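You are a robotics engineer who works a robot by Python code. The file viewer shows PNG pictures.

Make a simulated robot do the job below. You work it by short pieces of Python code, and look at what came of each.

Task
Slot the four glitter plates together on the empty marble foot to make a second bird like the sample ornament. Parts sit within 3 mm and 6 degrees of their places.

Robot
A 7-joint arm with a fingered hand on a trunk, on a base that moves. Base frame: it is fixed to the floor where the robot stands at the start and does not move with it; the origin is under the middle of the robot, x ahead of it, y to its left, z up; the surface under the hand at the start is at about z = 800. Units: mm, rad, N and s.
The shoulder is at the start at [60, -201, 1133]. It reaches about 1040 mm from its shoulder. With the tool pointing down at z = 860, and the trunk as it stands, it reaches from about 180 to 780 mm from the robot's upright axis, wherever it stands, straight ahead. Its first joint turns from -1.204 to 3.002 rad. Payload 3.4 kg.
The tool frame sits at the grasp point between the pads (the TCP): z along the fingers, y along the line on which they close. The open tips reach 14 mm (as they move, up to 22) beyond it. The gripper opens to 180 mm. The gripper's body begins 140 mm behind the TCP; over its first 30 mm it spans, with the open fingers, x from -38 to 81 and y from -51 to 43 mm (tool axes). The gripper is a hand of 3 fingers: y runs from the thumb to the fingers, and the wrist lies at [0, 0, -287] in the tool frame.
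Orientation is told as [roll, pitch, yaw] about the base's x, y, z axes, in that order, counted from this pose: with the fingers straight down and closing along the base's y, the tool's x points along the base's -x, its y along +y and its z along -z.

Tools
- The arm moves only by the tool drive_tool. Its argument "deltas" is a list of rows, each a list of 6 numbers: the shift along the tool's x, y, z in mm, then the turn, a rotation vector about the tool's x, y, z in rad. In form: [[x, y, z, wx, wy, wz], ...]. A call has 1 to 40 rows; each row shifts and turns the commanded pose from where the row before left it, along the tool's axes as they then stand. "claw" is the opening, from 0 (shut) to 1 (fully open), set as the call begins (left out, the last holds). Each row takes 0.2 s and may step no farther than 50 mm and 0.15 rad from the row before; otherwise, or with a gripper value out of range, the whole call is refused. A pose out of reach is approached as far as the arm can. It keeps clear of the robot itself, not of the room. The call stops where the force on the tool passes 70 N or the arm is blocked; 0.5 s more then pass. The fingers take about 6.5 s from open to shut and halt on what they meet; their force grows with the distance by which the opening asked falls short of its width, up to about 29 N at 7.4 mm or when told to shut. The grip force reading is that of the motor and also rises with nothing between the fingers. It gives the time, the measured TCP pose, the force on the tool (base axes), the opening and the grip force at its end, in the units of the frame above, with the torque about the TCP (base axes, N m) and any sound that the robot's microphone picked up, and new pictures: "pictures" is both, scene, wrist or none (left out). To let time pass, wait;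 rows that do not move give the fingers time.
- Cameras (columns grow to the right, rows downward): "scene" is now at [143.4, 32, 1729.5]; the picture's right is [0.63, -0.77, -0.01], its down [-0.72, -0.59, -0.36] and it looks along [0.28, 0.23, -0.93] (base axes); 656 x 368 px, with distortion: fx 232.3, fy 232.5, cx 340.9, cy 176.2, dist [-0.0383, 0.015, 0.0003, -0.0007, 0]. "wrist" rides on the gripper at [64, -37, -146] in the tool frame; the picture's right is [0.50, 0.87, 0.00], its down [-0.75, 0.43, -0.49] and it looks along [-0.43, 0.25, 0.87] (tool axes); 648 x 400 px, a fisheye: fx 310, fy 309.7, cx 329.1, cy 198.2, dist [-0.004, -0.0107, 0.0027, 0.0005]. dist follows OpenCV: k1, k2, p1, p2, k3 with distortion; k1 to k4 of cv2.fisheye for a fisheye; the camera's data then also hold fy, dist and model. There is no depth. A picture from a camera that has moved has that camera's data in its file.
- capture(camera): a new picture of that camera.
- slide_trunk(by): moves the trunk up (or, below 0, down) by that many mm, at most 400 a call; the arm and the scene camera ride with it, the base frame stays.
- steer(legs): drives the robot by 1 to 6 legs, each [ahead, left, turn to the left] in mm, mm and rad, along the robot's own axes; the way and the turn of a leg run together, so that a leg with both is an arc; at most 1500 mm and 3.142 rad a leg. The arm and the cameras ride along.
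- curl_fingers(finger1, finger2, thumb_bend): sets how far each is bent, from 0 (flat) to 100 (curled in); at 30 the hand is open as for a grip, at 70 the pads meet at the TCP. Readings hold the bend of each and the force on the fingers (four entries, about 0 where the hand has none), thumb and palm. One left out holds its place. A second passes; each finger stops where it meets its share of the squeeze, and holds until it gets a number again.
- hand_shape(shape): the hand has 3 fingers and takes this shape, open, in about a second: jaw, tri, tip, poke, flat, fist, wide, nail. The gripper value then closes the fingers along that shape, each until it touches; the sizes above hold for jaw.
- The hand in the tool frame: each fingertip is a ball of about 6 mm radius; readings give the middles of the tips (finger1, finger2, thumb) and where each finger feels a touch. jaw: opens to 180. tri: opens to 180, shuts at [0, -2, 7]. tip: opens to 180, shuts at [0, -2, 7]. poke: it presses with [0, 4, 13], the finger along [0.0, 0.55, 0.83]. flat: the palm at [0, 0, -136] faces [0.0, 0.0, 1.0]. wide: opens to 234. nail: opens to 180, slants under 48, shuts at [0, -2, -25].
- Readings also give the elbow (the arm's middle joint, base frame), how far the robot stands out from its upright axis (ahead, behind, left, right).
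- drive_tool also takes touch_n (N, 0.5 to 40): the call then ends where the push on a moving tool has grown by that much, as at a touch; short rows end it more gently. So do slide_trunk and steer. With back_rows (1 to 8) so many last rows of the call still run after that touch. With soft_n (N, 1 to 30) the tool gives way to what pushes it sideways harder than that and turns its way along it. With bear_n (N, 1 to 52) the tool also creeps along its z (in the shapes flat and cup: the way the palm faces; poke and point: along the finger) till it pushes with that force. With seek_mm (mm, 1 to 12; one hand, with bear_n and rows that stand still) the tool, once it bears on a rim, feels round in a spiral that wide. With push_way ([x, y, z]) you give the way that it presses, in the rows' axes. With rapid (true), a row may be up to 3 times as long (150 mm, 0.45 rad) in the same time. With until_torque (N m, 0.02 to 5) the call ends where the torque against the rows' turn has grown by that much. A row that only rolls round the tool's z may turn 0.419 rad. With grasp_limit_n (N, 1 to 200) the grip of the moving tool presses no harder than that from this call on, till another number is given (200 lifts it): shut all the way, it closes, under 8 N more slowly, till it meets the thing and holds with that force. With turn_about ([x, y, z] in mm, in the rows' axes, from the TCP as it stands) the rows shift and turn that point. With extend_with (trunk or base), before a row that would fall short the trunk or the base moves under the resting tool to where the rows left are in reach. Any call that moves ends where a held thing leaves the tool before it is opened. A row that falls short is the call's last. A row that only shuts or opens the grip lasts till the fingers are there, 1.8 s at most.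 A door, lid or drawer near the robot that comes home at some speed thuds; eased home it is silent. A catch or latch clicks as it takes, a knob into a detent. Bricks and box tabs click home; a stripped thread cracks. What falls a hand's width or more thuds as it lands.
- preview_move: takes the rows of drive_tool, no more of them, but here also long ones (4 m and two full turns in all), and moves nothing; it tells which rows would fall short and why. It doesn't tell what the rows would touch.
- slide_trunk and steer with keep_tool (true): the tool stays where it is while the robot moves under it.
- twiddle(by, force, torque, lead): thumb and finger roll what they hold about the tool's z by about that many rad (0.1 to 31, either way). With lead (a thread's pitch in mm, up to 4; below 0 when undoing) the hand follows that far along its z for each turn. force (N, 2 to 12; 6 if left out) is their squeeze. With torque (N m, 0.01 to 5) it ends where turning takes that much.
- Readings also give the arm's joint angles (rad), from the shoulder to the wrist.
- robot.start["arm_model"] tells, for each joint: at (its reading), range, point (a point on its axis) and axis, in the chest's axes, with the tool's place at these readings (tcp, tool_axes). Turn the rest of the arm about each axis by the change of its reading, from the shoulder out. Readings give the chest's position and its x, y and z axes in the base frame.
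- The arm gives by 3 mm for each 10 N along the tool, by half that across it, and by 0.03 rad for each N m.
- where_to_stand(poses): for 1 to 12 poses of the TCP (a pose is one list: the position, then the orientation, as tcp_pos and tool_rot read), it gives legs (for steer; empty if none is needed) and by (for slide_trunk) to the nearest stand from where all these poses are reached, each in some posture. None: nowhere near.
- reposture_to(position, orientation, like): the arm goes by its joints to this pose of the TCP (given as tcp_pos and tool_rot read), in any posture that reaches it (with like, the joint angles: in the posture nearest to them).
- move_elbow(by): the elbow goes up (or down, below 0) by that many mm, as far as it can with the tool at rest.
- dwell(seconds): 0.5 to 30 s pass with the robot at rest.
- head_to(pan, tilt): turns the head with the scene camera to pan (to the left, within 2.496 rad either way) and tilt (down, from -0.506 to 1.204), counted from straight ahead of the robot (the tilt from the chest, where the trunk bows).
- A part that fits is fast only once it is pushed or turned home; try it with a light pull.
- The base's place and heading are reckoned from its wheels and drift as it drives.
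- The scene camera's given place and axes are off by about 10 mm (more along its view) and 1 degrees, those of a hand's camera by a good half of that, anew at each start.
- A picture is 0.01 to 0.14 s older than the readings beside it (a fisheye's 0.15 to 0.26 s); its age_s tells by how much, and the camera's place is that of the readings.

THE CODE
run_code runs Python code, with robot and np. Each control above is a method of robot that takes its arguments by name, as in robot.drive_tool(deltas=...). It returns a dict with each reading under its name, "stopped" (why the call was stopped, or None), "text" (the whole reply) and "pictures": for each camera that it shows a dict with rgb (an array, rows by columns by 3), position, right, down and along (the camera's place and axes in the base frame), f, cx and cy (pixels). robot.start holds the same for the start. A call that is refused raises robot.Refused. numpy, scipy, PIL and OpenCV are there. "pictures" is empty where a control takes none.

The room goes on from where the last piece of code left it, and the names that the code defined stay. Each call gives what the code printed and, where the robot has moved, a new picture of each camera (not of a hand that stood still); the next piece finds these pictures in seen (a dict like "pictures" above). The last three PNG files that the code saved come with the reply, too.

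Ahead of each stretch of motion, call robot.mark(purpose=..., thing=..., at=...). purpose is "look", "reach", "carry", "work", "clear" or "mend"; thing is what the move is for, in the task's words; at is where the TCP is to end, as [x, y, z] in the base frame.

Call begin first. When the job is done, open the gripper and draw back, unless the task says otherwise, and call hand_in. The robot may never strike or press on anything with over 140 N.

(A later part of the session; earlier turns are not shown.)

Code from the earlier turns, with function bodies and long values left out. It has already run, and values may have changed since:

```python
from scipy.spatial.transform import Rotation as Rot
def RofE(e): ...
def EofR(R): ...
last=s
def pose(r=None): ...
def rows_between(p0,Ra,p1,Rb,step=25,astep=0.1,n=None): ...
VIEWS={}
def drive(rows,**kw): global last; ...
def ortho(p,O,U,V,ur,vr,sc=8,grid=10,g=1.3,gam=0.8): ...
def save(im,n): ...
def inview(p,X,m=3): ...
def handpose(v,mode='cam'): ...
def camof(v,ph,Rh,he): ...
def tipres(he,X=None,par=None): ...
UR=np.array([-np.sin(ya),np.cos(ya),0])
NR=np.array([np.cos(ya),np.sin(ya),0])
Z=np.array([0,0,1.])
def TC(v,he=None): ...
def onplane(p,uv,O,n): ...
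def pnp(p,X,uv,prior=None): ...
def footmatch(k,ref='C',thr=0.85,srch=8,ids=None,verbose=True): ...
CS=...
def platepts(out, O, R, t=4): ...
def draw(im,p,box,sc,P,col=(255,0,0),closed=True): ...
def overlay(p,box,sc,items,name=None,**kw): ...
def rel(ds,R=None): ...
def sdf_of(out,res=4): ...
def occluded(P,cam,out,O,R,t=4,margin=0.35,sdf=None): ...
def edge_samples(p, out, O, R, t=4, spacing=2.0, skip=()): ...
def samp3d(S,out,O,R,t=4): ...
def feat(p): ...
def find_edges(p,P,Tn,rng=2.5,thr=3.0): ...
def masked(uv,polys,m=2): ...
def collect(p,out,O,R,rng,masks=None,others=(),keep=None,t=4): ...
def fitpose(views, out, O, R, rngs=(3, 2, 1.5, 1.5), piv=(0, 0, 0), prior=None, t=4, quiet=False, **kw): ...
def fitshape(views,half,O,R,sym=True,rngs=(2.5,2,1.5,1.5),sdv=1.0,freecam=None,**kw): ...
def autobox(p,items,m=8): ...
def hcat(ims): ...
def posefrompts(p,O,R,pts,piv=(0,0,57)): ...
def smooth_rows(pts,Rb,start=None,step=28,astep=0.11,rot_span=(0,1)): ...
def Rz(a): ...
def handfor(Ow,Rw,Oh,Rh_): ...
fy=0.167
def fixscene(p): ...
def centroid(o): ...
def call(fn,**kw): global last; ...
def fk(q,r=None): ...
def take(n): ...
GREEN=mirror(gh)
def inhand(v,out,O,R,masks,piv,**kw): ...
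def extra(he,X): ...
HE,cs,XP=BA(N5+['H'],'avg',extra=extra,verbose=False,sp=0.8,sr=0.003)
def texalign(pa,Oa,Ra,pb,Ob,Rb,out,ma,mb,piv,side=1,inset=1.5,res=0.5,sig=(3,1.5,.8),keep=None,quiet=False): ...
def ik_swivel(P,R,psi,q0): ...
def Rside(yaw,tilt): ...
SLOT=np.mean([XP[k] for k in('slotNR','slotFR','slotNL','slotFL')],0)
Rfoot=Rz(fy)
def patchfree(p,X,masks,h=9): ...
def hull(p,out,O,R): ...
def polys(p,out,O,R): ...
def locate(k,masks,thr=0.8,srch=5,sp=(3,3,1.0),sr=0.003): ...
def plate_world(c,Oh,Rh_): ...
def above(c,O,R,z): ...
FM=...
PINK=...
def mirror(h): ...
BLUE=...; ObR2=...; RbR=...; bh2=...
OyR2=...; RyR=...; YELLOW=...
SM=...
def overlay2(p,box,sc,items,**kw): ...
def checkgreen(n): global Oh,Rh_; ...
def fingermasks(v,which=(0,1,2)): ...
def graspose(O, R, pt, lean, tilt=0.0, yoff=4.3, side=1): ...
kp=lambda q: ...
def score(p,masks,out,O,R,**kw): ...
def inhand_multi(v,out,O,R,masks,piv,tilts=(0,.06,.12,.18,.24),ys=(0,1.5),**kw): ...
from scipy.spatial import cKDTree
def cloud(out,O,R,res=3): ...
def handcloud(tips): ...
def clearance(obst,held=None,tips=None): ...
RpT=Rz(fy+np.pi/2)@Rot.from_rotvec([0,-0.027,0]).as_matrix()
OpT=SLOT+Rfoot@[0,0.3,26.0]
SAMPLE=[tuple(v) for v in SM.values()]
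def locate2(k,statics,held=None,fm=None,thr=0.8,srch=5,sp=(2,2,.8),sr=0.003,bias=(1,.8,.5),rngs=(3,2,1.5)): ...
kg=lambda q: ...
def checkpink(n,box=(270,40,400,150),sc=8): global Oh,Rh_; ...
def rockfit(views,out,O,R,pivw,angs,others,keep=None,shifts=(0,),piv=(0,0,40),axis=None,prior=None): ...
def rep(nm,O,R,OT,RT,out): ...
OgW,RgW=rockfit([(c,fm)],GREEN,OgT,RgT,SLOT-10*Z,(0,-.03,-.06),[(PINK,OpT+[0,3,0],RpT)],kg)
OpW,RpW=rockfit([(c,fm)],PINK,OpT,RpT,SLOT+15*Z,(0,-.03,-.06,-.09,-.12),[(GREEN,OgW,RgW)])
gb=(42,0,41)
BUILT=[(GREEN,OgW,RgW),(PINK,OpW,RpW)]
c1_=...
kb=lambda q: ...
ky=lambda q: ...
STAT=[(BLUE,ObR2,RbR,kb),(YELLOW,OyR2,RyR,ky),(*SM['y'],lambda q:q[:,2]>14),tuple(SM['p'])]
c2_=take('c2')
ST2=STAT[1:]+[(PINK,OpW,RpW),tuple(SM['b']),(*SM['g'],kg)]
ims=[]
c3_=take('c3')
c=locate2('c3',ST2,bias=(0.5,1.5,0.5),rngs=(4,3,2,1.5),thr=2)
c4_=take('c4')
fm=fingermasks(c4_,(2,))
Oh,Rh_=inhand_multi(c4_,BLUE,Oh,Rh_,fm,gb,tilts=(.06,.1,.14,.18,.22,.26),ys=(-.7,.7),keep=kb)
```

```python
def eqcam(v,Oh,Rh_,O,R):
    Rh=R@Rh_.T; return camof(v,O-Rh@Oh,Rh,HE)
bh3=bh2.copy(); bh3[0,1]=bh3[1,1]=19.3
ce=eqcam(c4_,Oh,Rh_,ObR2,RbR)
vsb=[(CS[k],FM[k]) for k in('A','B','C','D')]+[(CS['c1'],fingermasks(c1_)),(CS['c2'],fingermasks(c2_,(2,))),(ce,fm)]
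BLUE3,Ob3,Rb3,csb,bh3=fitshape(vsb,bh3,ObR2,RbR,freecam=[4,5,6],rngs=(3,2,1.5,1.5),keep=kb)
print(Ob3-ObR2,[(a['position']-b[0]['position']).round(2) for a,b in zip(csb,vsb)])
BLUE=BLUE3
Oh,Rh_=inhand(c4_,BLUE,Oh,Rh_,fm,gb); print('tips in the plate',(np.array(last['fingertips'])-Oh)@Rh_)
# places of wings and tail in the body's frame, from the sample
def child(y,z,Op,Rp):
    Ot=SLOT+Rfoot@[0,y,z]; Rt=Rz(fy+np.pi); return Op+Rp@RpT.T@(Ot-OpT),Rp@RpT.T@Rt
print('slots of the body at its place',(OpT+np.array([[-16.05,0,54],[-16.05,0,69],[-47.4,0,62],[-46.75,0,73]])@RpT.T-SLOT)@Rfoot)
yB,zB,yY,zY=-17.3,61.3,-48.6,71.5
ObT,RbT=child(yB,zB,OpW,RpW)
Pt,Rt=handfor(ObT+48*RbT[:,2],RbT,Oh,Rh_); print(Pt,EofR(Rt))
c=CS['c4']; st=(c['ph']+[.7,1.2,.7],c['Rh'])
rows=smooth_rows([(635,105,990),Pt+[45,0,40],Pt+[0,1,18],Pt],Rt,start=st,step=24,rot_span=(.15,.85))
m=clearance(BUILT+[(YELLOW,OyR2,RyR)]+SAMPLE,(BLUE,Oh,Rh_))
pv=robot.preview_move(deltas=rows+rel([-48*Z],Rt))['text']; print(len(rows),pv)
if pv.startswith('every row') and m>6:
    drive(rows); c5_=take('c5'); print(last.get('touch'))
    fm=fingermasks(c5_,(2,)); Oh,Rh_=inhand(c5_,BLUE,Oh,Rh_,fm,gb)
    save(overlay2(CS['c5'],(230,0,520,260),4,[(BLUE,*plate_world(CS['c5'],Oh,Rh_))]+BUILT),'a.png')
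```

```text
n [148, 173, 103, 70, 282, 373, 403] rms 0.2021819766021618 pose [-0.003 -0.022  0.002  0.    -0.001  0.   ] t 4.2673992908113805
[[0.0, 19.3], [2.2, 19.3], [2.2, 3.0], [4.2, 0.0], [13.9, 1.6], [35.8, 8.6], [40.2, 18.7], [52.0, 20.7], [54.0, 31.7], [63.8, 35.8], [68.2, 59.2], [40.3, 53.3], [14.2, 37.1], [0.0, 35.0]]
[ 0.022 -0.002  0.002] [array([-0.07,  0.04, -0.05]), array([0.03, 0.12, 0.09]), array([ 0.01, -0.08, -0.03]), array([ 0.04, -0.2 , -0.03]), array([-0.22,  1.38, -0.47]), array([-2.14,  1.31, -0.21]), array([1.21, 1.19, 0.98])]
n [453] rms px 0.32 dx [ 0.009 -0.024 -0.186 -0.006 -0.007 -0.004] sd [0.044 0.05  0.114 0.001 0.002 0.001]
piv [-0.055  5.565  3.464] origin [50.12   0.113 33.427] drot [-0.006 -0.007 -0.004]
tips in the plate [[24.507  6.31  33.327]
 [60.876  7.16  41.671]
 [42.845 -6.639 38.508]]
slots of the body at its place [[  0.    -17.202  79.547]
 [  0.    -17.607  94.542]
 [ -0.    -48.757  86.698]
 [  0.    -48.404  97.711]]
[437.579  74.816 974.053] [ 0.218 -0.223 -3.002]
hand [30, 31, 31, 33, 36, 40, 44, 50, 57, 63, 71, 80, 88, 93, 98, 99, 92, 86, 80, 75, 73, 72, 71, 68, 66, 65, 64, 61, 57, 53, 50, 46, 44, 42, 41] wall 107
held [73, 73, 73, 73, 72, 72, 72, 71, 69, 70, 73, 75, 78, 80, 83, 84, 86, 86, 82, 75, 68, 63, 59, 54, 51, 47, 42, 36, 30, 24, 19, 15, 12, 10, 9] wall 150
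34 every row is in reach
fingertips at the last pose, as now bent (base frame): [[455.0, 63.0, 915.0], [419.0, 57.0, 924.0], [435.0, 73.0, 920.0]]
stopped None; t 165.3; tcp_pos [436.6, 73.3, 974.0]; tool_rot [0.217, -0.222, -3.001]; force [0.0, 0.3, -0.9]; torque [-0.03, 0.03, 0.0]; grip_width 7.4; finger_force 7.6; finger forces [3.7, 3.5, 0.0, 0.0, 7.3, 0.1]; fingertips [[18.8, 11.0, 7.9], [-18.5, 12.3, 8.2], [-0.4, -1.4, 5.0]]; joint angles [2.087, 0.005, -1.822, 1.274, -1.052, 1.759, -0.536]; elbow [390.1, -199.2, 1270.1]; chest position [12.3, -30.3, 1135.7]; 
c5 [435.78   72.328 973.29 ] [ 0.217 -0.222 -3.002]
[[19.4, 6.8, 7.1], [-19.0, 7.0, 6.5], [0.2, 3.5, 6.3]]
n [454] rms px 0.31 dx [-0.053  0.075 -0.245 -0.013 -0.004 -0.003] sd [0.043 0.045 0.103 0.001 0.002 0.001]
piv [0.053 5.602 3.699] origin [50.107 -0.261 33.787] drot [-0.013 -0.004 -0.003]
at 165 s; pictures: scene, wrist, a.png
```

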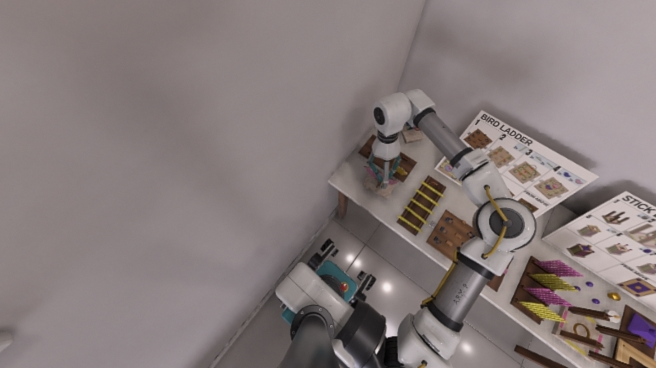

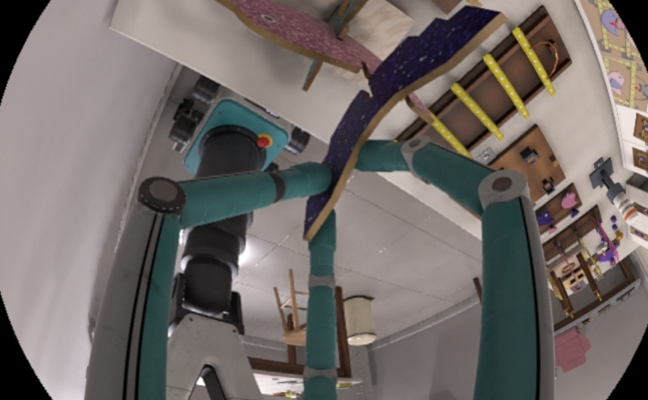

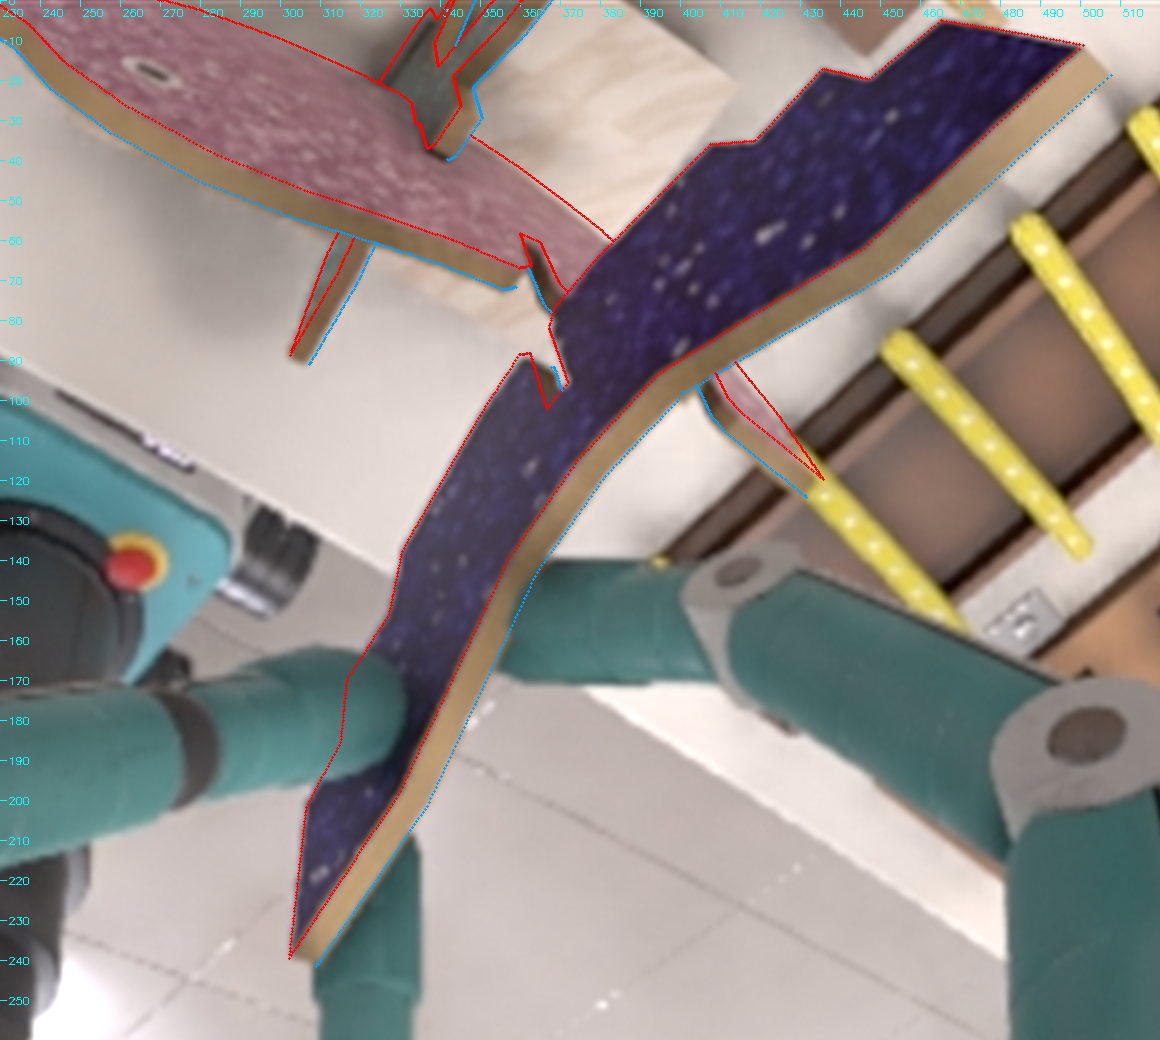

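```python
def checkchild(n,out,piv,yz,box,sc,extra_static=(),bias=(1.2,1.2,.5),rock=(0,)):
    global Oh,Rh_,OpW,RpW
    v=VIEWS[n] if n in VIEWS else take(n); c=CS[n]; fm=fingermasks(v)
    Oh,Rh_=inhand(v,out,Oh,Rh_,fingermasks(v,(2,)),piv,others=[(PINK,(OpW-c['ph'])@c['Rh'],c['Rh'].T@RpW)],rngs=(4,3,2,1.5))
    ph,Rh=handpose(v,'avg'); c=CS[n]=camof(v,ph+bias,Rz(.004)@Rh,HE); O,R=plate_world(c,Oh,Rh_)
    oth=[(out,O,R),(GREEN,OgW,RgW)]+list(extra_static)
    Op,Rp=rockfit([(c,fm)],PINK,OpW,RpW,SLOT+10*Z,rock,oth,piv=(0,0,60),prior=[2,2,.7,.01,.03,.02])
    rep('body',Op,Rp,OpT,RpT,PINK)
    OT,RT=child(*yz,Op,Rp); Fr=RT@Rz(np.pi)
    print('part rel. its place on the body (across, along, up)',(O-OT)@Fr,'rot',Rot.from_matrix(R@RT.T).as_rotvec()@Fr)
    save(overlay2(c,box,sc,[(out,O,R),(PINK,Op,Rp),(GREEN,OgW,RgW)]+list(extra_static)),'a.png'); return c,OT,RT,Op,Rp
c,OT,RT,Op,Rp=checkchild('c5',BLUE,gb,(yB,zB),(300,20,450,135),8)
```

```text
n [454] rms px 0.31 dx [-0.001 -0.    -0.001 -0.    -0.    -0.   ] sd [0.043 0.046 0.103 0.001 0.002 0.001]
piv [0.054 5.602 3.7  ] origin [50.106 -0.26  33.79 ] drot [-0. -0. -0.]
scores [185]
n [241] rms px 0.25 dx [ 0.012 -0.005  0.022  0.     0.     0.   ] sd [0.132 0.101 0.343 0.001 0.005 0.001]
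body origin off [ 0.43  1.79 -0.4 ] centroid off [ 0.3   4.56 -0.86] |4.65| rot deg [-3.34 -0.16 -0.04]
part rel. its place on the body (across, along, up) [-1.503 -1.774 47.243] rot [ 0.017  0.002 -0.   ]
at 165 s; pictures: a.png
```

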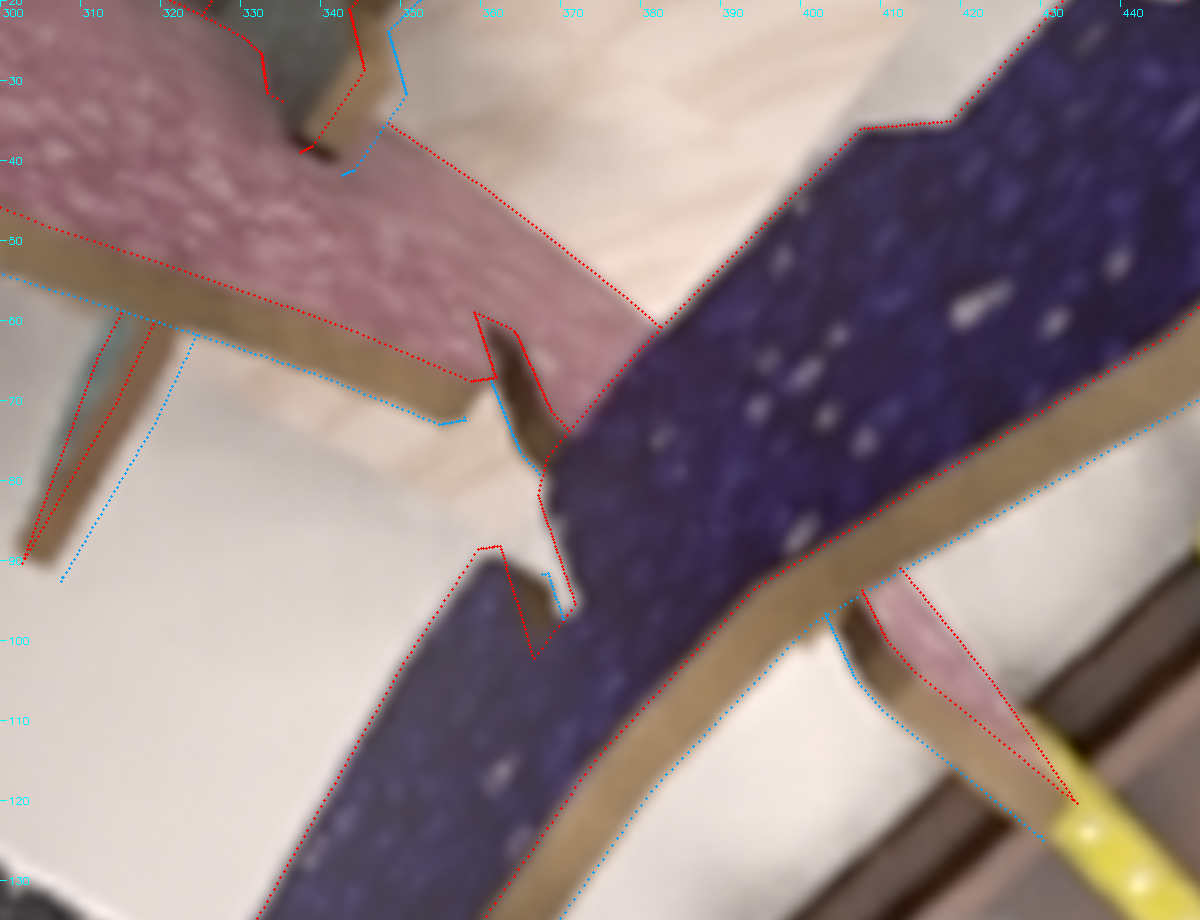

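```python
import inspect
print(BLUE); print(YELLOW); print(PINK)
print(pose())
print({k:v for k,v in last.items() if k not in ('pictures','text')})
```

```text
[[  0.     19.3  ]
 [  2.25   19.3  ]
 [  2.25    3.   ]
 [  4.2     0.   ]
 [ 13.859   1.568]
 [ 35.833   8.649]
 [ 40.174  18.667]
 [ 51.983  20.673]
 [ 53.983  31.693]
 [ 63.791  35.82 ]
 [ 68.159  59.174]
 [ 40.336  53.3  ]
 [ 14.19   37.101]
 [  0.     35.033]
 [-14.19   37.101]
 [-40.336  53.3  ]
 [-68.159  59.174]
 [-63.791  35.82 ]
 [-53.983  31.693]
 [-51.983  20.673]
 [-40.174  18.667]
 [-35.833   8.649]
 [-13.859   1.568]
 [ -4.2     0.   ]
 [ -2.25    3.   ]
 [ -2.25   19.3  ]]
[[  0.     15.   ]
 [  2.25   15.   ]
 [  2.25    3.   ]
 [  4.2    -0.   ]
 [ 11.      0.   ]
 [ 13.025  12.51 ]
 [ 32.74   42.927]
 [ 29.308  53.493]
 [ 18.026  50.399]
 [ 15.074  61.599]
 [  7.052  58.276]
 [  0.     67.665]
 [ -7.052  58.276]
 [-15.074  61.599]
 [-18.026  50.399]
 [-29.308  53.493]
 [-32.74   42.927]
 [-13.025  12.51 ]
 [-11.      0.   ]
 [ -4.2    -0.   ]
 [ -2.25    3.   ]
 [ -2.25   15.   ]]
[[ 80.812  60.671]
 [ 64.352  71.38 ]
 [ 56.794  81.947]
 [ 47.206  88.816]
 [ 35.046  91.958]
 [ 22.559  89.172]
 [ 10.168  82.665]
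 [  0.008  77.544]
 [-10.772  73.6  ]
 [-13.631  69.249]
 [-14.011  54.934]
 [-18.069  53.472]
 [-18.494  69.47 ]
 [-19.773  71.86 ]
 [-30.044  72.105]
 [-41.838  74.867]
 [-44.389  71.983]
 [-45.073  62.08 ]
 [-49.717  61.768]
 [-49.122  75.008]
 [-50.761  78.471]
 [-65.847  84.114]
 [-63.274  67.728]
 [-57.853  50.109]
 [-49.927  34.544]
 [-37.734  19.302]
 [-22.631   8.373]
 [ -9.881   3.855]
 [ -4.7     2.3  ]
 [ -2.7     5.   ]
 [ -2.249  20.399]
 [  2.251  20.41 ]
 [  1.8     5.   ]
 [  3.7     2.   ]
 [ 13.96    3.127]
 [ 29.972   8.267]
 [ 45.266  16.677]
 [ 58.461  28.1  ]
 [ 65.36   42.315]
 [ 68.221  54.772]]
(array([436.6,  73.3, 974. ]), array([[ 0.966,  0.184, -0.183],
       [ 0.137, -0.96 , -0.243],
       [-0.22 ,  0.21 , -0.953]]))
{'stopped': None, 't': 165.3, 'tcp_pos': [436.6, 73.3, 974.0], 'tool_rot': [0.217, -0.222, -3.001], 'force': [0.0, 0.3, -0.9], 'torque': [-0.03, 0.03, 0.0], 'grip_width': 7.4, 'finger_force': 7.6, 'shape': 'fingers', 'bend': [63.0, 63.0, 72.0], 'finger forces': [3.7, 3.5, 0.0, 0.0, 7.3, 0.1], 'fingertips': [[18.8, 11.0, 7.9], [-18.5, 12.3, 8.2], [-0.4, -1.4, 5.0]], 'touch': [[19.4, 6.8, 7.1], [-19.0, 7.0, 6.5], [0.2, 3.5, 6.3]], 'joint angles': [2.087, 0.005, -1.822, 1.274, -1.052, 1.759, -0.536], 'elbow': [390.1, -199.2, 1270.1], "joints allow a turn about the tool's z of": [4.014, -2.443], 'trunk travel left (down, up)': [-241.0, 301.0], 'robot x, y, heading': [-35.7, -27.7, 0.001], 'stands out': [632.0, 275.0, 260.0, 267.0], 'chest position': [12.3, -30.3, 1135.7], 'chest axes': [[0.9905, 0.0004, -0.1376], [-0.0002, 1.0, 0.0013], [0.1376, -0.0013, 0.9905]], 'head pan, tilt': [0.686, 1.201]}
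at 165 s; pictures: none, as the robot has not moved
```

```python
c=CS['c5']
c,OT,RT,Op,Rp=checkchild('c5',BLUE,gb,(yB,zB),(300,20,450,135),8)
Pt,Rt=handfor(OT+40*RT[:,2],RT,Oh,Rh_)
Pe,_=handfor(OT,RT,Oh,Rh_)
robot.mark(purpose="carry",thing="blue glitter plate (wings)",at=[float(v) for v in Pe])
rows=rows_between(c['ph'],c['Rh'],Pt,Rt,n=3)+rel([-2*RT[:,2]]*8,Rt)
print(np.round(rows,3))
r=drive(rows,touch_n=1.8)
c,OT,RT,Op,Rp=checkchild('c6',BLUE,gb,(yB,zB),(300,20,450,135),8,rock=(0,.03,.06,.1))
```

```text
n [454] rms px 0.31 dx [ 0.    -0.     0.001  0.     0.     0.   ] sd [0.043 0.046 0.103 0.001 0.002 0.001]
piv [0.054 5.602 3.699] origin [50.107 -0.26  33.788] drot [0. 0. 0.]
scores [185]
n [241] rms px 0.25 dx [ 0.012 -0.005  0.022  0.     0.     0.   ] sd [0.132 0.101 0.343 0.001 0.005 0.001]
body origin off [ 0.43  1.79 -0.4 ] centroid off [ 0.3   4.56 -0.86] |4.65| rot deg [-3.34 -0.16 -0.04]
part rel. its place on the body (across, along, up) [-1.502 -1.774 47.245] rot [ 0.017  0.002 -0.   ]
[[ 1.011 -1.193  2.14  -0.006  0.     0.001]
 [ 1.009 -1.206  2.134 -0.006  0.     0.001]
 [ 1.006 -1.22   2.128 -0.006  0.     0.001]
 [ 0.444 -0.339  1.92   0.     0.     0.   ]
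 [ 0.444 -0.339  1.92   0.     0.     0.   ]
 [ 0.444 -0.339  1.92   0.     0.     0.   ]
 [ 0.444 -0.339  1.92   0.     0.     0.   ]
 [ 0.444 -0.339  1.92   0.     0.     0.   ]
 [ 0.444 -0.339  1.92   0.     0.     0.   ]
 [ 0.444 -0.339  1.92   0.     0.     0.   ]
 [ 0.444 -0.339  1.92   0.     0.     0.   ]]
stopped None; t 168.0; tcp_pos [436.8, 75.1, 949.8]; tool_rot [0.236, -0.221, -3.004]; force [-1.0, -0.6, 0.3]; torque [0.0, 0.0, -0.02]; grip_width 8.1; finger_force 7.1; finger forces [3.8, 3.6, 0.1, 0.1, 7.2, 0.0]; fingertips [[18.8, 11.0, 7.9], [-18.5, 12.3, 8.2], [-0.4, -1.4, 5.0]]; joint angles [2.058, -0.016, -1.843, 1.269, -1.077, 1.742, -0.529]; elbow [391.0, -191.3, 1258.7]; chest position [12.3, -30.3, 1135.7]; 
c6 [435.579  74.43  949.948] [ 0.237 -0.221 -3.005]
n [440] rms px 0.27 dx [-0.009 -0.008 -0.028  0.006  0.    -0.003] sd [0.042 0.045 0.098 0.001 0.002 0.001]
piv [0.069 5.59  3.722] origin [50.135  0.089 33.857] drot [ 0.006  0.    -0.003]
scores [254, 251, 190, 85]
n [336] rms px 0.27 dx [ 0.001  0.006 -0.018 -0.    -0.    -0.   ] sd [0.064 0.05  0.171 0.001 0.003 0.001]
body origin off [-0.7   2.35 -0.85] centroid off [-0.65  4.96 -1.28] |5.16| rot deg [-3.14  0.04 -0.19]
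part rel. its place on the body (across, along, up) [-0.409  0.151 24.659] rot [-0.012 -0.003  0.   ]
at 168 s; pictures: scene, wrist, a.png
```

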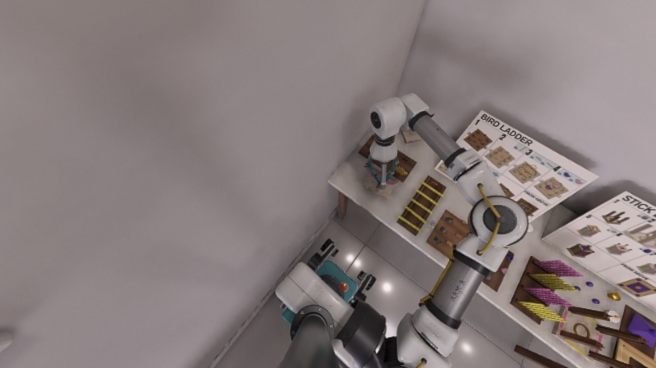

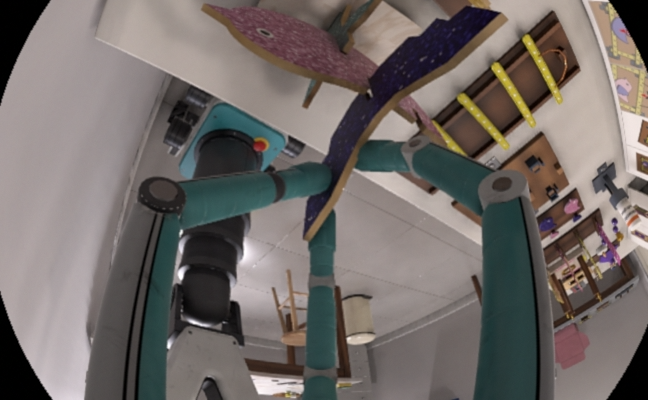

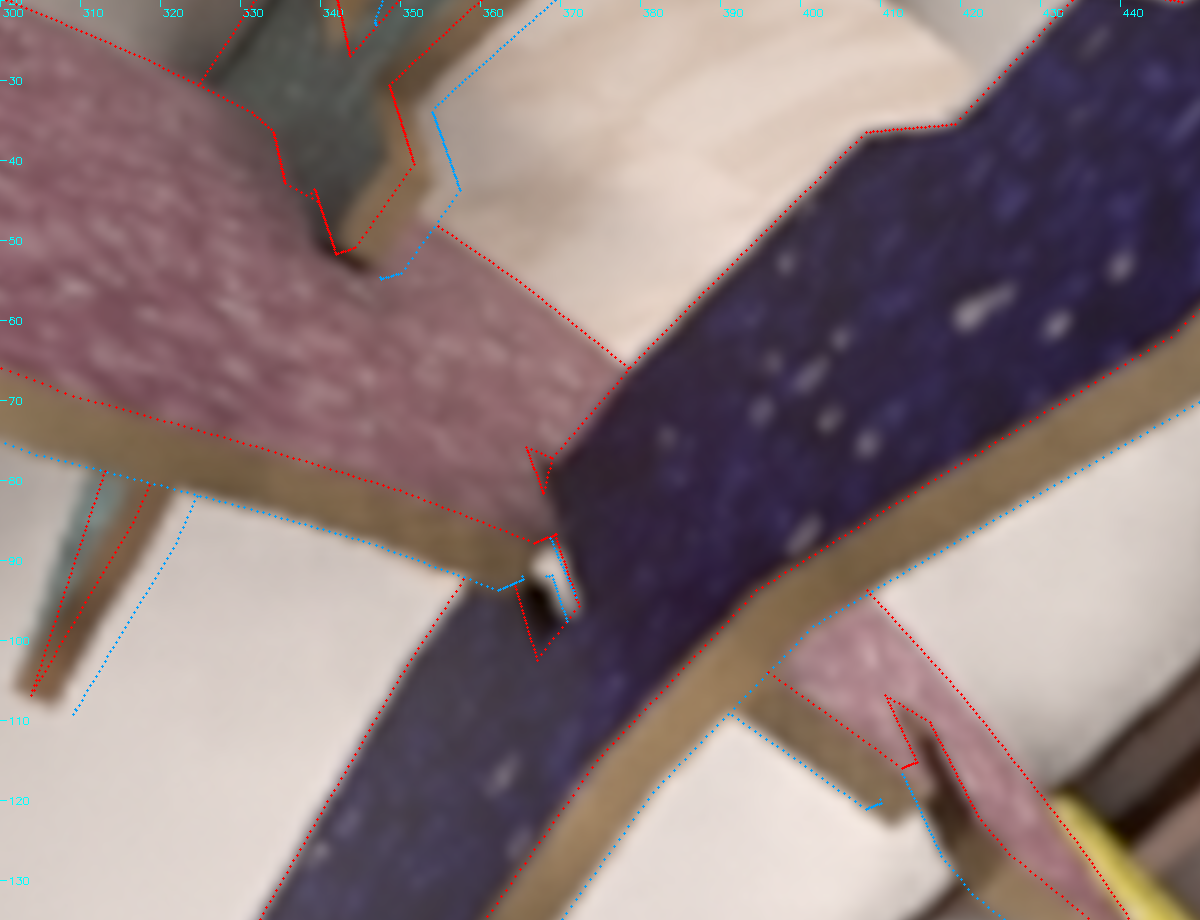

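```python
Fr=RT@Rz(np.pi)
rows=rel([-2*RT[:,2]+0.2*Fr[:,0]]*2+[-2*RT[:,2]]*9+[-1*RT[:,2]]*5)
r=drive(rows,touch_n=2.0)
c,OT,RT,Op,Rp=checkchild('c7',BLUE,gb,(yB,zB),(300,20,450,135),8,rock=(0,.03,.06,.1))
```

```text
stopped stopped in row 16: the force on the tool changed by as much as was asked; the commanded pose now lies on the row's line, as far along as the tool got; t 171.8; tcp_pos [436.9, 72.2, 924.4]; tool_rot [0.236, -0.219, -3.004]; force [-0.8, -0.3, 1.0]; torque [0.02, -0.03, 0.0]; grip_width 7.5; finger_force 7.8; finger forces [4.1, 3.7, 0.0, 0.0, 7.6, 0.0]; fingertips [[19.8, 11.8, 8.1], [-20.6, 11.7, 7.7], [0.7, -0.6, 5.4]]; joint angles [2.023, -0.01, -1.861, 1.288, -1.105, 1.707, -0.518]; elbow [399.7, -194.1, 1243.6]; chest position [12.1, -30.4, 1135.7]; 
c7 [436.575  71.093 924.522] [ 0.237 -0.219 -3.004]
n [333] rms px 0.64 dx [-1.922 -0.033  0.684 -0.01  -0.077 -0.066] sd [0.115 0.077 0.163 0.001 0.003 0.002]
piv [1.79  5.725 2.635] origin [49.315  1.797 36.855] drot [-0.01  -0.077 -0.066]
scores [308, 308, 308, 118]
n [388] rms px 0.3 dx [ 0.005  0.007 -0.014 -0.     0.     0.   ] sd [0.041 0.042 0.106 0.001 0.002 0.001]
body origin off [1.05 1.99 0.92] centroid off [0.31 3.   0.76] |3.11| rot deg [-1.22 -0.89  0.02]
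part rel. its place on the body (across, along, up) [-2.586 -2.61  -4.242] rot [-0.035  0.086 -0.07 ]
at 172 s; pictures: scene, wrist, a.png
```

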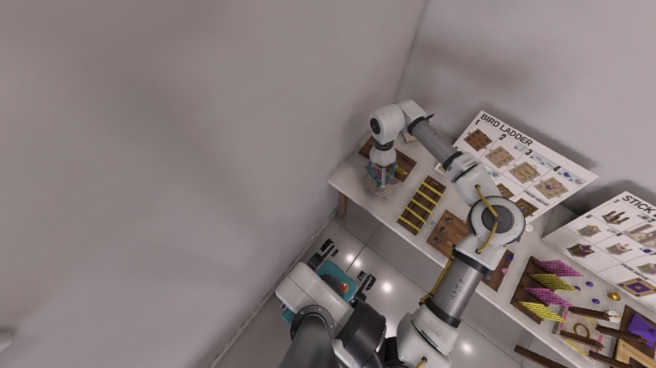

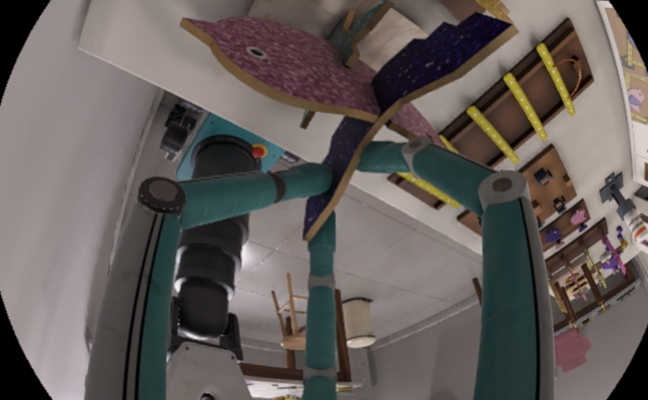

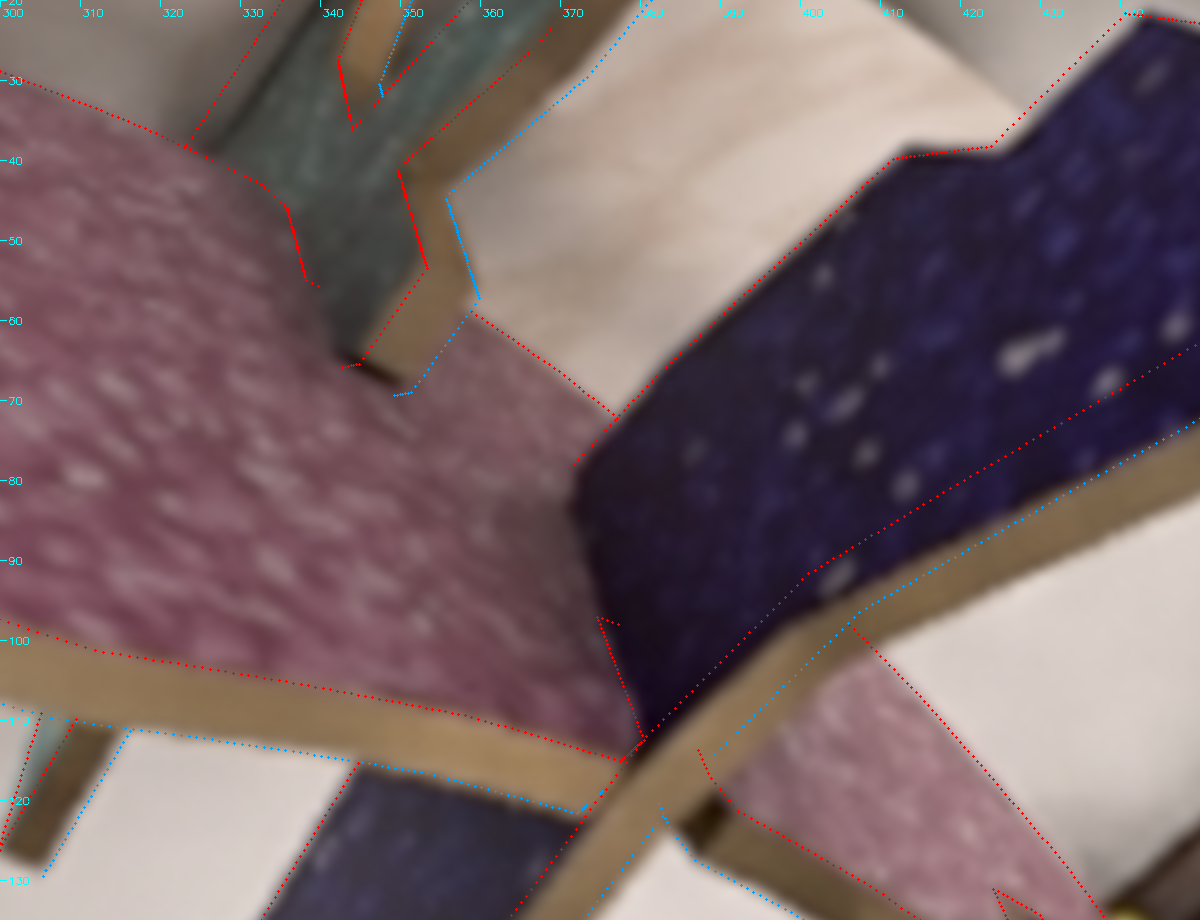

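```python
v=VIEWS['c7']; fm=fingermasks(v)
best=None
Ob,Rb=fitpose([(c,fingermasks(v,(2,)))],BLUE,OT,RT,piv=(0,0,20),prior=[2,2,2,.05,.05,.05],others=[(PINK,Op,Rp)])[:2]
Fr=RT@Rz(np.pi)
print((Ob-OT)@Fr,Rot.from_matrix(Rb@RT.T).as_rotvec()@Fr)
save(overlay2(c,(280,0,530,250),4,[(BLUE,Ob,Rb),(PINK,Op,Rp)]),'a.png')
```

```text
n [416] rms px 0.28 dx [ 0.17  -0.052  0.519  0.02   0.032 -0.02 ] sd [0.042 0.054 0.105 0.001 0.002 0.001]
[ 0.46  -0.36   0.533] [-0.02  -0.032 -0.02 ]
at 172 s; pictures: a.png
```

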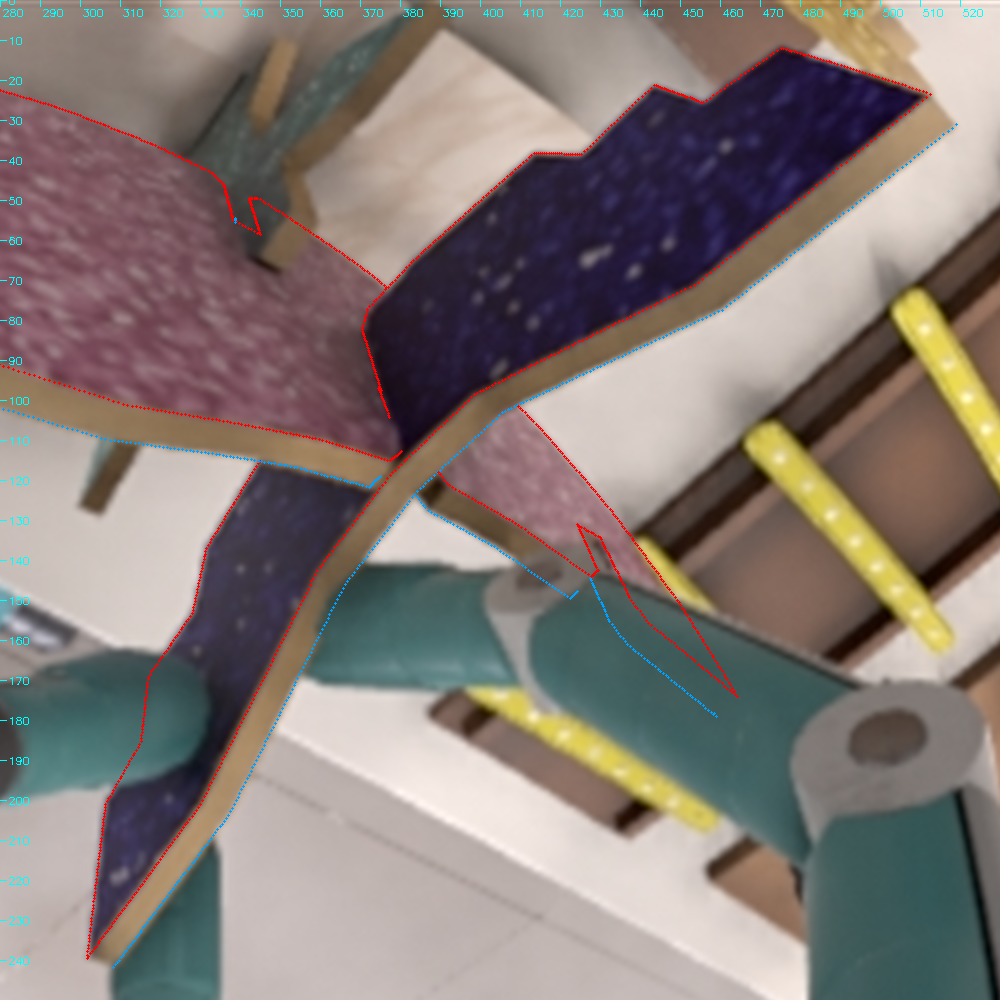

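```python
ObW,RbW=Ob,Rb; OpW,RpW=Op,Rp
BIRD=[(GREEN,OgW,RgW),(PINK,OpW,RpW),(BLUE,ObW,RbW)]
tr=cKDTree(np.vstack([cloud(*o) for o in BIRD]))
tips_open=[[20.8,11.8,7.8],[-21.1,11.9,6.3],[0.3,-23.6,7.6]]; tips_cl=[[18.8,11.5,7.9],[-18.5,12,8.2],[0,-1,5.0]]
hc=handcloud(tips_open)
for side in (1,-1):
  for lean in (-.2,0,.1,.2,.3,.4,.5):
    row=[]
    for tilt in (0,.04,.12,.2,.25):
        P,R=graspose(OyR2,RyR,(0,0,42),lean,tilt,side=side)
        row.append([int(tr.query(P+h*Z+hc@R.T)[0].min()-10) for h in (0,20,40,60,90)])
    print(side,lean,row, (P+R@[64,-37,-146]).round(0))
```

```text
1 -0.2 [[20, 17, 8, 4, 3], [22, 18, 9, 5, 3], [25, 19, 11, 7, 5], [29, 21, 13, 9, 6], [31, 22, 14, 10, 7]] [652.  20. 995.]
1 0 [[5, 5, 2, 0, 5], [6, 6, 3, 0, 6], [11, 9, 6, 3, 7], [16, 11, 9, 6, 8], [19, 13, 11, 8, 8]] [654.  -8. 985.]
1 0.1 [[-2, 0, -1, -1, 6], [0, 2, 0, 0, 7], [4, 5, 2, 2, 8], [10, 8, 5, 5, 9], [13, 11, 8, 7, 9]] [654. -21. 978.]
1 0.2 [[-7, -4, -5, 0, 8], [-5, -3, -3, 1, 8], [0, 0, 0, 3, 9], [6, 4, 4, 6, 9], [9, 7, 7, 8, 10]] [655. -34. 969.]
1 0.3 [[-9, -8, -3, 2, 9], [-7, -6, -1, 3, 9], [-1, -1, 2, 6, 10], [4, 3, 6, 8, 10], [7, 7, 8, 10, 10]] [656. -46. 960.]
1 0.4 [[-1, 0, 2, 6, 10], [0, 0, 3, 7, 10], [3, 3, 6, 9, 11], [7, 7, 9, 11, 11], [10, 10, 11, 12, 11]] [656. -56. 949.]
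1 0.5 [[7, 7, 8, 9, 11], [8, 8, 9, 10, 11], [10, 10, 11, 12, 12], [14, 13, 14, 13, 12], [16, 15, 15, 14, 13]] [657. -66. 937.]
-1 -0.2 [[7, 11, 21, 20, 20], [4, 7, 18, 19, 20], [0, 0, 12, 19, 19], [-5, -5, 6, 19, 19], [-8, -8, 2, 16, 18]] [493.  83. 996.]
-1 0 [[9, 16, 18, 19, 20], [6, 12, 18, 19, 20], [0, 5, 16, 18, 20], [-4, -2, 10, 18, 20], [-6, -6, 6, 17, 19]] [492. 112. 986.]
-1 0.1 [[9, 11, 13, 16, 19], [7, 10, 13, 15, 19], [1, 6, 13, 15, 19], [-3, 0, 11, 15, 19], [-6, -4, 7, 15, 19]] [491. 125. 979.]
-1 0.2 [[0, 4, 8, 12, 18], [0, 4, 8, 12, 18], [1, 4, 8, 12, 18], [-2, 0, 8, 12, 18], [-5, -5, 8, 12, 18]] [491. 138. 970.]
-1 0.3 [[-7, -2, 3, 8, 17], [-7, -1, 3, 8, 17], [-6, -1, 3, 8, 17], [-7, -1, 3, 9, 17], [-6, -4, 4, 8, 17]] [490. 150. 961.]
-1 0.4 [[-8, -7, -2, 4, 15], [-8, -7, -2, 4, 15], [-9, -6, 0, 4, 16], [-8, -6, 0, 5, 16], [-8, -6, 0, 5, 15]] [489. 160. 950.]
-1 0.5 [[-8, -9, -7, 0, 14], [-9, -8, -6, 0, 14], [-8, -9, -5, 1, 14], [-9, -8, -5, 1, 14], [-9, -8, -3, 2, 14]] [489. 170. 938.]
at 172 s; pictures: none, as the robot has not moved
```

```python
tips25=[[25.8,14.6,6.9],[-25.2,15.4,7.4],[-0.3,-28.3,7.7]]
hc=handcloud(tips25)
for u in (0,-5):
  for lean in (0,.05,.1):
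    print(u,lean,[[int(tr.query(P+h*Z+hc@R.T)[0].min()-10) for h in (0,20,40,60,90)] for P,R in [graspose(OyR2,RyR,(u,0,42),lean,tl,side=-1) for tl in (0,-.04,-.08)]])
gy=(-4,0,42)
Pg,Rg=graspose(OyR2,RyR,gy,0.03,-0.04,side=-1); print(Pg,EofR(Rg))
p0,R0=pose(); Ppre=Pg+50*Z+7*Rg[:,1]
up=RbW[:,2]; back=-Rfoot[:,1]
pts=[p0+20*up+3*back,p0+70*up+4*back,np.r_[Ppre[:2],p0[2]+75],Ppre]
rows=smooth_rows(pts,Rg,rot_span=(.17,.72))
print(len(rows)); clearance(BIRD+[(YELLOW,OyR2,RyR)],tips=tips25)
print(smooth_rows.Q.round(0))
print(robot.preview_move(deltas=rows)['text'])
```

```text
0 0 [[6, 13, 18, 19, 20], [9, 17, 18, 19, 20], [13, 17, 18, 19, 20]]
0 0.05 [[6, 14, 15, 17, 20], [10, 14, 16, 17, 20], [13, 14, 16, 17, 20]]
0 0.1 [[7, 11, 13, 15, 19], [9, 11, 13, 15, 20], [9, 11, 13, 16, 20]]
-5 0 [[6, 12, 21, 24, 25], [9, 15, 23, 24, 25], [12, 19, 23, 24, 25]]
-5 0.05 [[6, 13, 20, 22, 25], [9, 16, 21, 22, 25], [13, 19, 21, 22, 25]]
-5 0.1 [[6, 14, 18, 20, 24], [10, 16, 18, 20, 24], [13, 16, 18, 21, 25]]
[568.587  48.263 854.464] [-0.043 -0.026 -1.519]
40
hand [2, 3, 3, 4, 6, 6, 5, 5, 7, 11, 16, 23, 30, 36, 41, 44, 41, 40, 41, 42, 44, 42, 36, 29, 24, 22, 23, 23, 24, 23, 23, 23, 23, 23, 23, 23, 22, 22, 22, 22, 22] wall 143
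[[437.  72. 924.]
 [437.  72. 925.]
 [437.  72. 926.]
 [437.  72. 929.]
 [437.  71. 932.]
 [437.  71. 936.]
 [436.  71. 940.]
 [436.  71. 946.]
 [436.  70. 952.]
 [436.  70. 958.]
 [435.  70. 965.]
 [435.  70. 973.]
 [439.  70. 980.]
 [445.  69. 985.]
 [453.  68. 989.]
 [461.  66. 992.]
 [470.  65. 994.]
 [480.  63. 995.]
 [489.  62. 996.]
 [499.  61. 997.]
 [509.  59. 997.]
 [518.  58. 996.]
 [528.  56. 995.]
 [537.  55. 992.]
 [545.  53. 987.]
 [552.  52. 981.]
 [558.  51. 975.]
 [563.  51. 967.]
 [567.  50. 960.]
 [569.  50. 952.]
 [571.  49. 945.]
 [573.  49. 938.]
 [574.  49. 931.]
 [575.  49. 925.]
 [575.  49. 920.]
 [575.  49. 915.]
 [575.  49. 911.]
 [576.  49. 908.]
 [576.  49. 906.]
 [576.  49. 905.]
 [576.  49. 904.]]
every row is in reach
fingertips at the last pose, as now bent (base frame): [[287.0, 97.0, 922.0], [291.0, 135.0, 913.0], [301.0, 114.0, 919.0]]
at 172 s; pictures: scene, wrist
```

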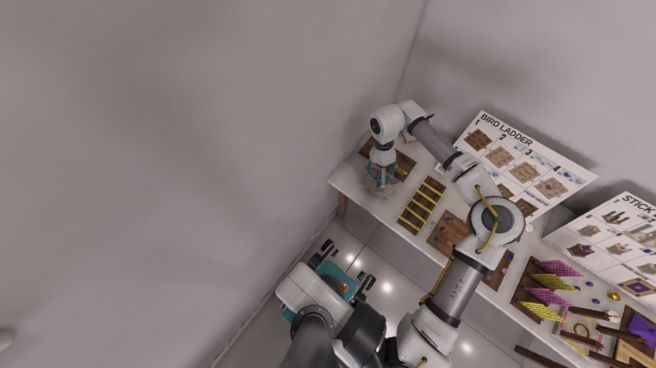

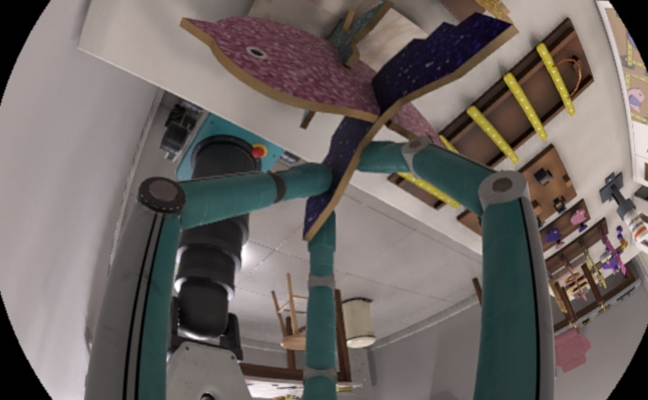

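```python
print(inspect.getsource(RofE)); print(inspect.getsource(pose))
import dis,types
def gl(co):
    s={i.argval for i in dis.get_instructions(co) if i.opname=='LOAD_GLOBAL'}
    for k_ in co.co_consts:
        if isinstance(k_,types.CodeType): s|=gl(k_)
    return s
mine={'f','L','tr','hc','P','R','u','up','back','pts','side','lean','tilt','row','Ob','Rb','Pg','Rg','gy','r','v','fm','Fr','best','Pe','p0','R0','Ppre','rows','c'}
allg=set()
for k_,fn_ in list(globals().items()):
    if isinstance(fn_,types.FunctionType) and fn_.__module__==checkchild.__module__:
        g__=gl(fn_.__code__); allg|={n_ for n_ in g__ if n_ in globals() and not callable(globals()[n_])}
        if g__&mine: print(k_,g__&mine)
print(sorted(allg))
```

```text
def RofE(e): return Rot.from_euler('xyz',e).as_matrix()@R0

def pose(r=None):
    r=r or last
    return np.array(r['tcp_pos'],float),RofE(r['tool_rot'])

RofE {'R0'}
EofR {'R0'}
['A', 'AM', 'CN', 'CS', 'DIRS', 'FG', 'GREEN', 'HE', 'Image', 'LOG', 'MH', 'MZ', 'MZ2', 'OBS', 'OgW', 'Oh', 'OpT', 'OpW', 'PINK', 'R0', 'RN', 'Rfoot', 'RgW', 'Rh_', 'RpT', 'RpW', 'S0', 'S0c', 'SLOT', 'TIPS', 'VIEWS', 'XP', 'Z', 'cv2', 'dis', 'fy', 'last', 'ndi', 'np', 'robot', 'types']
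at 172 s; pictures: none, as the robot has not moved
```

```python
R0=np.diag([-1.,1.,-1.])
print(pose(), CS['c7']['Rh'])
gy=(-4,0,42)
Pg,Rg=graspose(OyR2,RyR,gy,0.05,-0.06,side=-1); print(Pg,EofR(Rg))
pn,Rn=pose(); Ppre=Pg+50*Z+7*Rg[:,1]
pts=[pn+20*up+3*back,pn+65*up+4*back,np.r_[Ppre[:2],pn[2]+65],Ppre]
rows=smooth_rows(pts,Rg,rot_span=(.18,.8),astep=.13)
print(len(rows)); clearance(BIRD+[(YELLOW,OyR2,RyR)],tips=tips25)
print(robot.preview_move(deltas=rows)['text'])
```

```text
(array([436.9,  72.2, 924.4]), array([[ 0.967,  0.184, -0.177],
       [ 0.134, -0.956, -0.261],
       [-0.217,  0.228, -0.949]])) [[ 0.966  0.187 -0.176]
 [ 0.137 -0.955 -0.262]
 [-0.217  0.229 -0.949]]
[568.714  48.406 854.538] [-0.063 -0.046 -1.519]
28
hand [0, 0, 0, 0, 2, 5, 11, 20, 29, 34, 36, 35, 32, 30, 27, 24, 22, 22, 23, 23, 23, 23, 23, 22, 22, 22, 21, 21, 21] wall 97
every row is in reach
fingertips at the last pose, as now bent (base frame): [[587.0, 68.0, 895.0], [589.0, 29.0, 897.0], [576.0, 49.0, 900.0]]
at 172 s; pictures: scene, wrist
```

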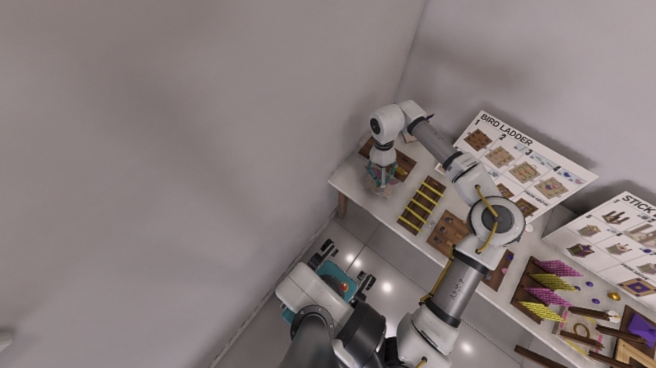

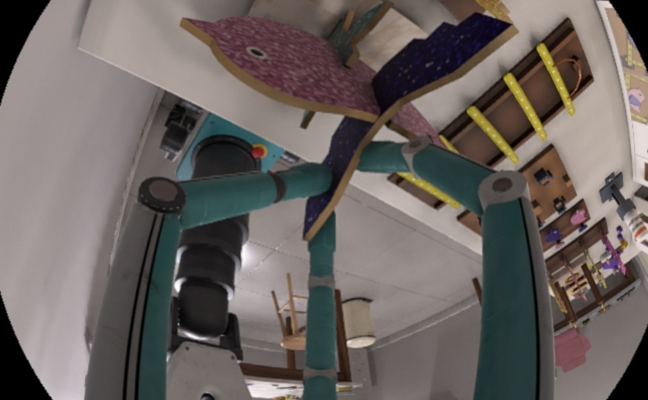

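```python
robot.mark(purpose="clear",thing="blue glitter plate (wings)",at=[float(x) for x in pn])
r=drive([[0]*6],claw=0.25)
if max(r['finger forces'])<0.5:
    robot.mark(purpose="reach",thing="yellow glitter plate (tail)",at=[float(x) for x in Pg])
    r=drive(rows)
    take('y1')
    c=locate2('y1',[(YELLOW,OyR2,RyR,ky)])
    save(overlay2(c,(150,0,550,300),3,[(YELLOW,OyR2,RyR)]+BIRD),'a.png')
```

```text
stopped None; t 173.7; tcp_pos [437.1, 72.0, 924.4]; tool_rot [0.236, -0.221, -3.004]; force [0.7, -0.4, -0.5]; torque [0.04, 0.01, -0.01]; grip_width 46.0; finger_force 0.0; finger forces [0.0, 0.0, 0.0, 0.1, 0.0, 0.1]; fingertips [[24.9, 14.7, 7.3], [-24.7, 14.7, 6.7], [-0.3, -28.3, 7.0]]; joint angles [2.023, -0.01, -1.861, 1.288, -1.103, 1.707, -0.518]; elbow [399.7, -194.1, 1243.6]; chest position [12.3, -30.2, 1135.7]; 
stopped None; t 179.8; tcp_pos [577.6, 49.5, 903.6]; tool_rot [-0.065, -0.051, -1.523]; force [-0.2, -0.8, -0.2]; torque [-0.01, -0.01, -0.03]; grip_width 46.3; finger_force 0.0; finger forces [0.0, 0.0, 0.1, 0.0, 0.0, 0.0]; fingertips [[24.9, 14.7, 7.3], [-24.7, 14.7, 6.7], [-0.3, -28.3, 7.0]]; joint angles [1.873, 0.113, -1.71, 1.072, -1.351, 1.623, -2.244]; elbow [409.5, -243.6, 1195.6]; chest position [12.0, -29.6, 1135.9]; 
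y1 [576.69   49.174 903.882] [-0.064 -0.049 -1.522]
locate y1 patches 1 med px 1.89 edges [120] [-0.898  0.85  -1.595] [-1.213 -0.762  4.537]
at 180 s; pictures: scene, wrist, a.png
```

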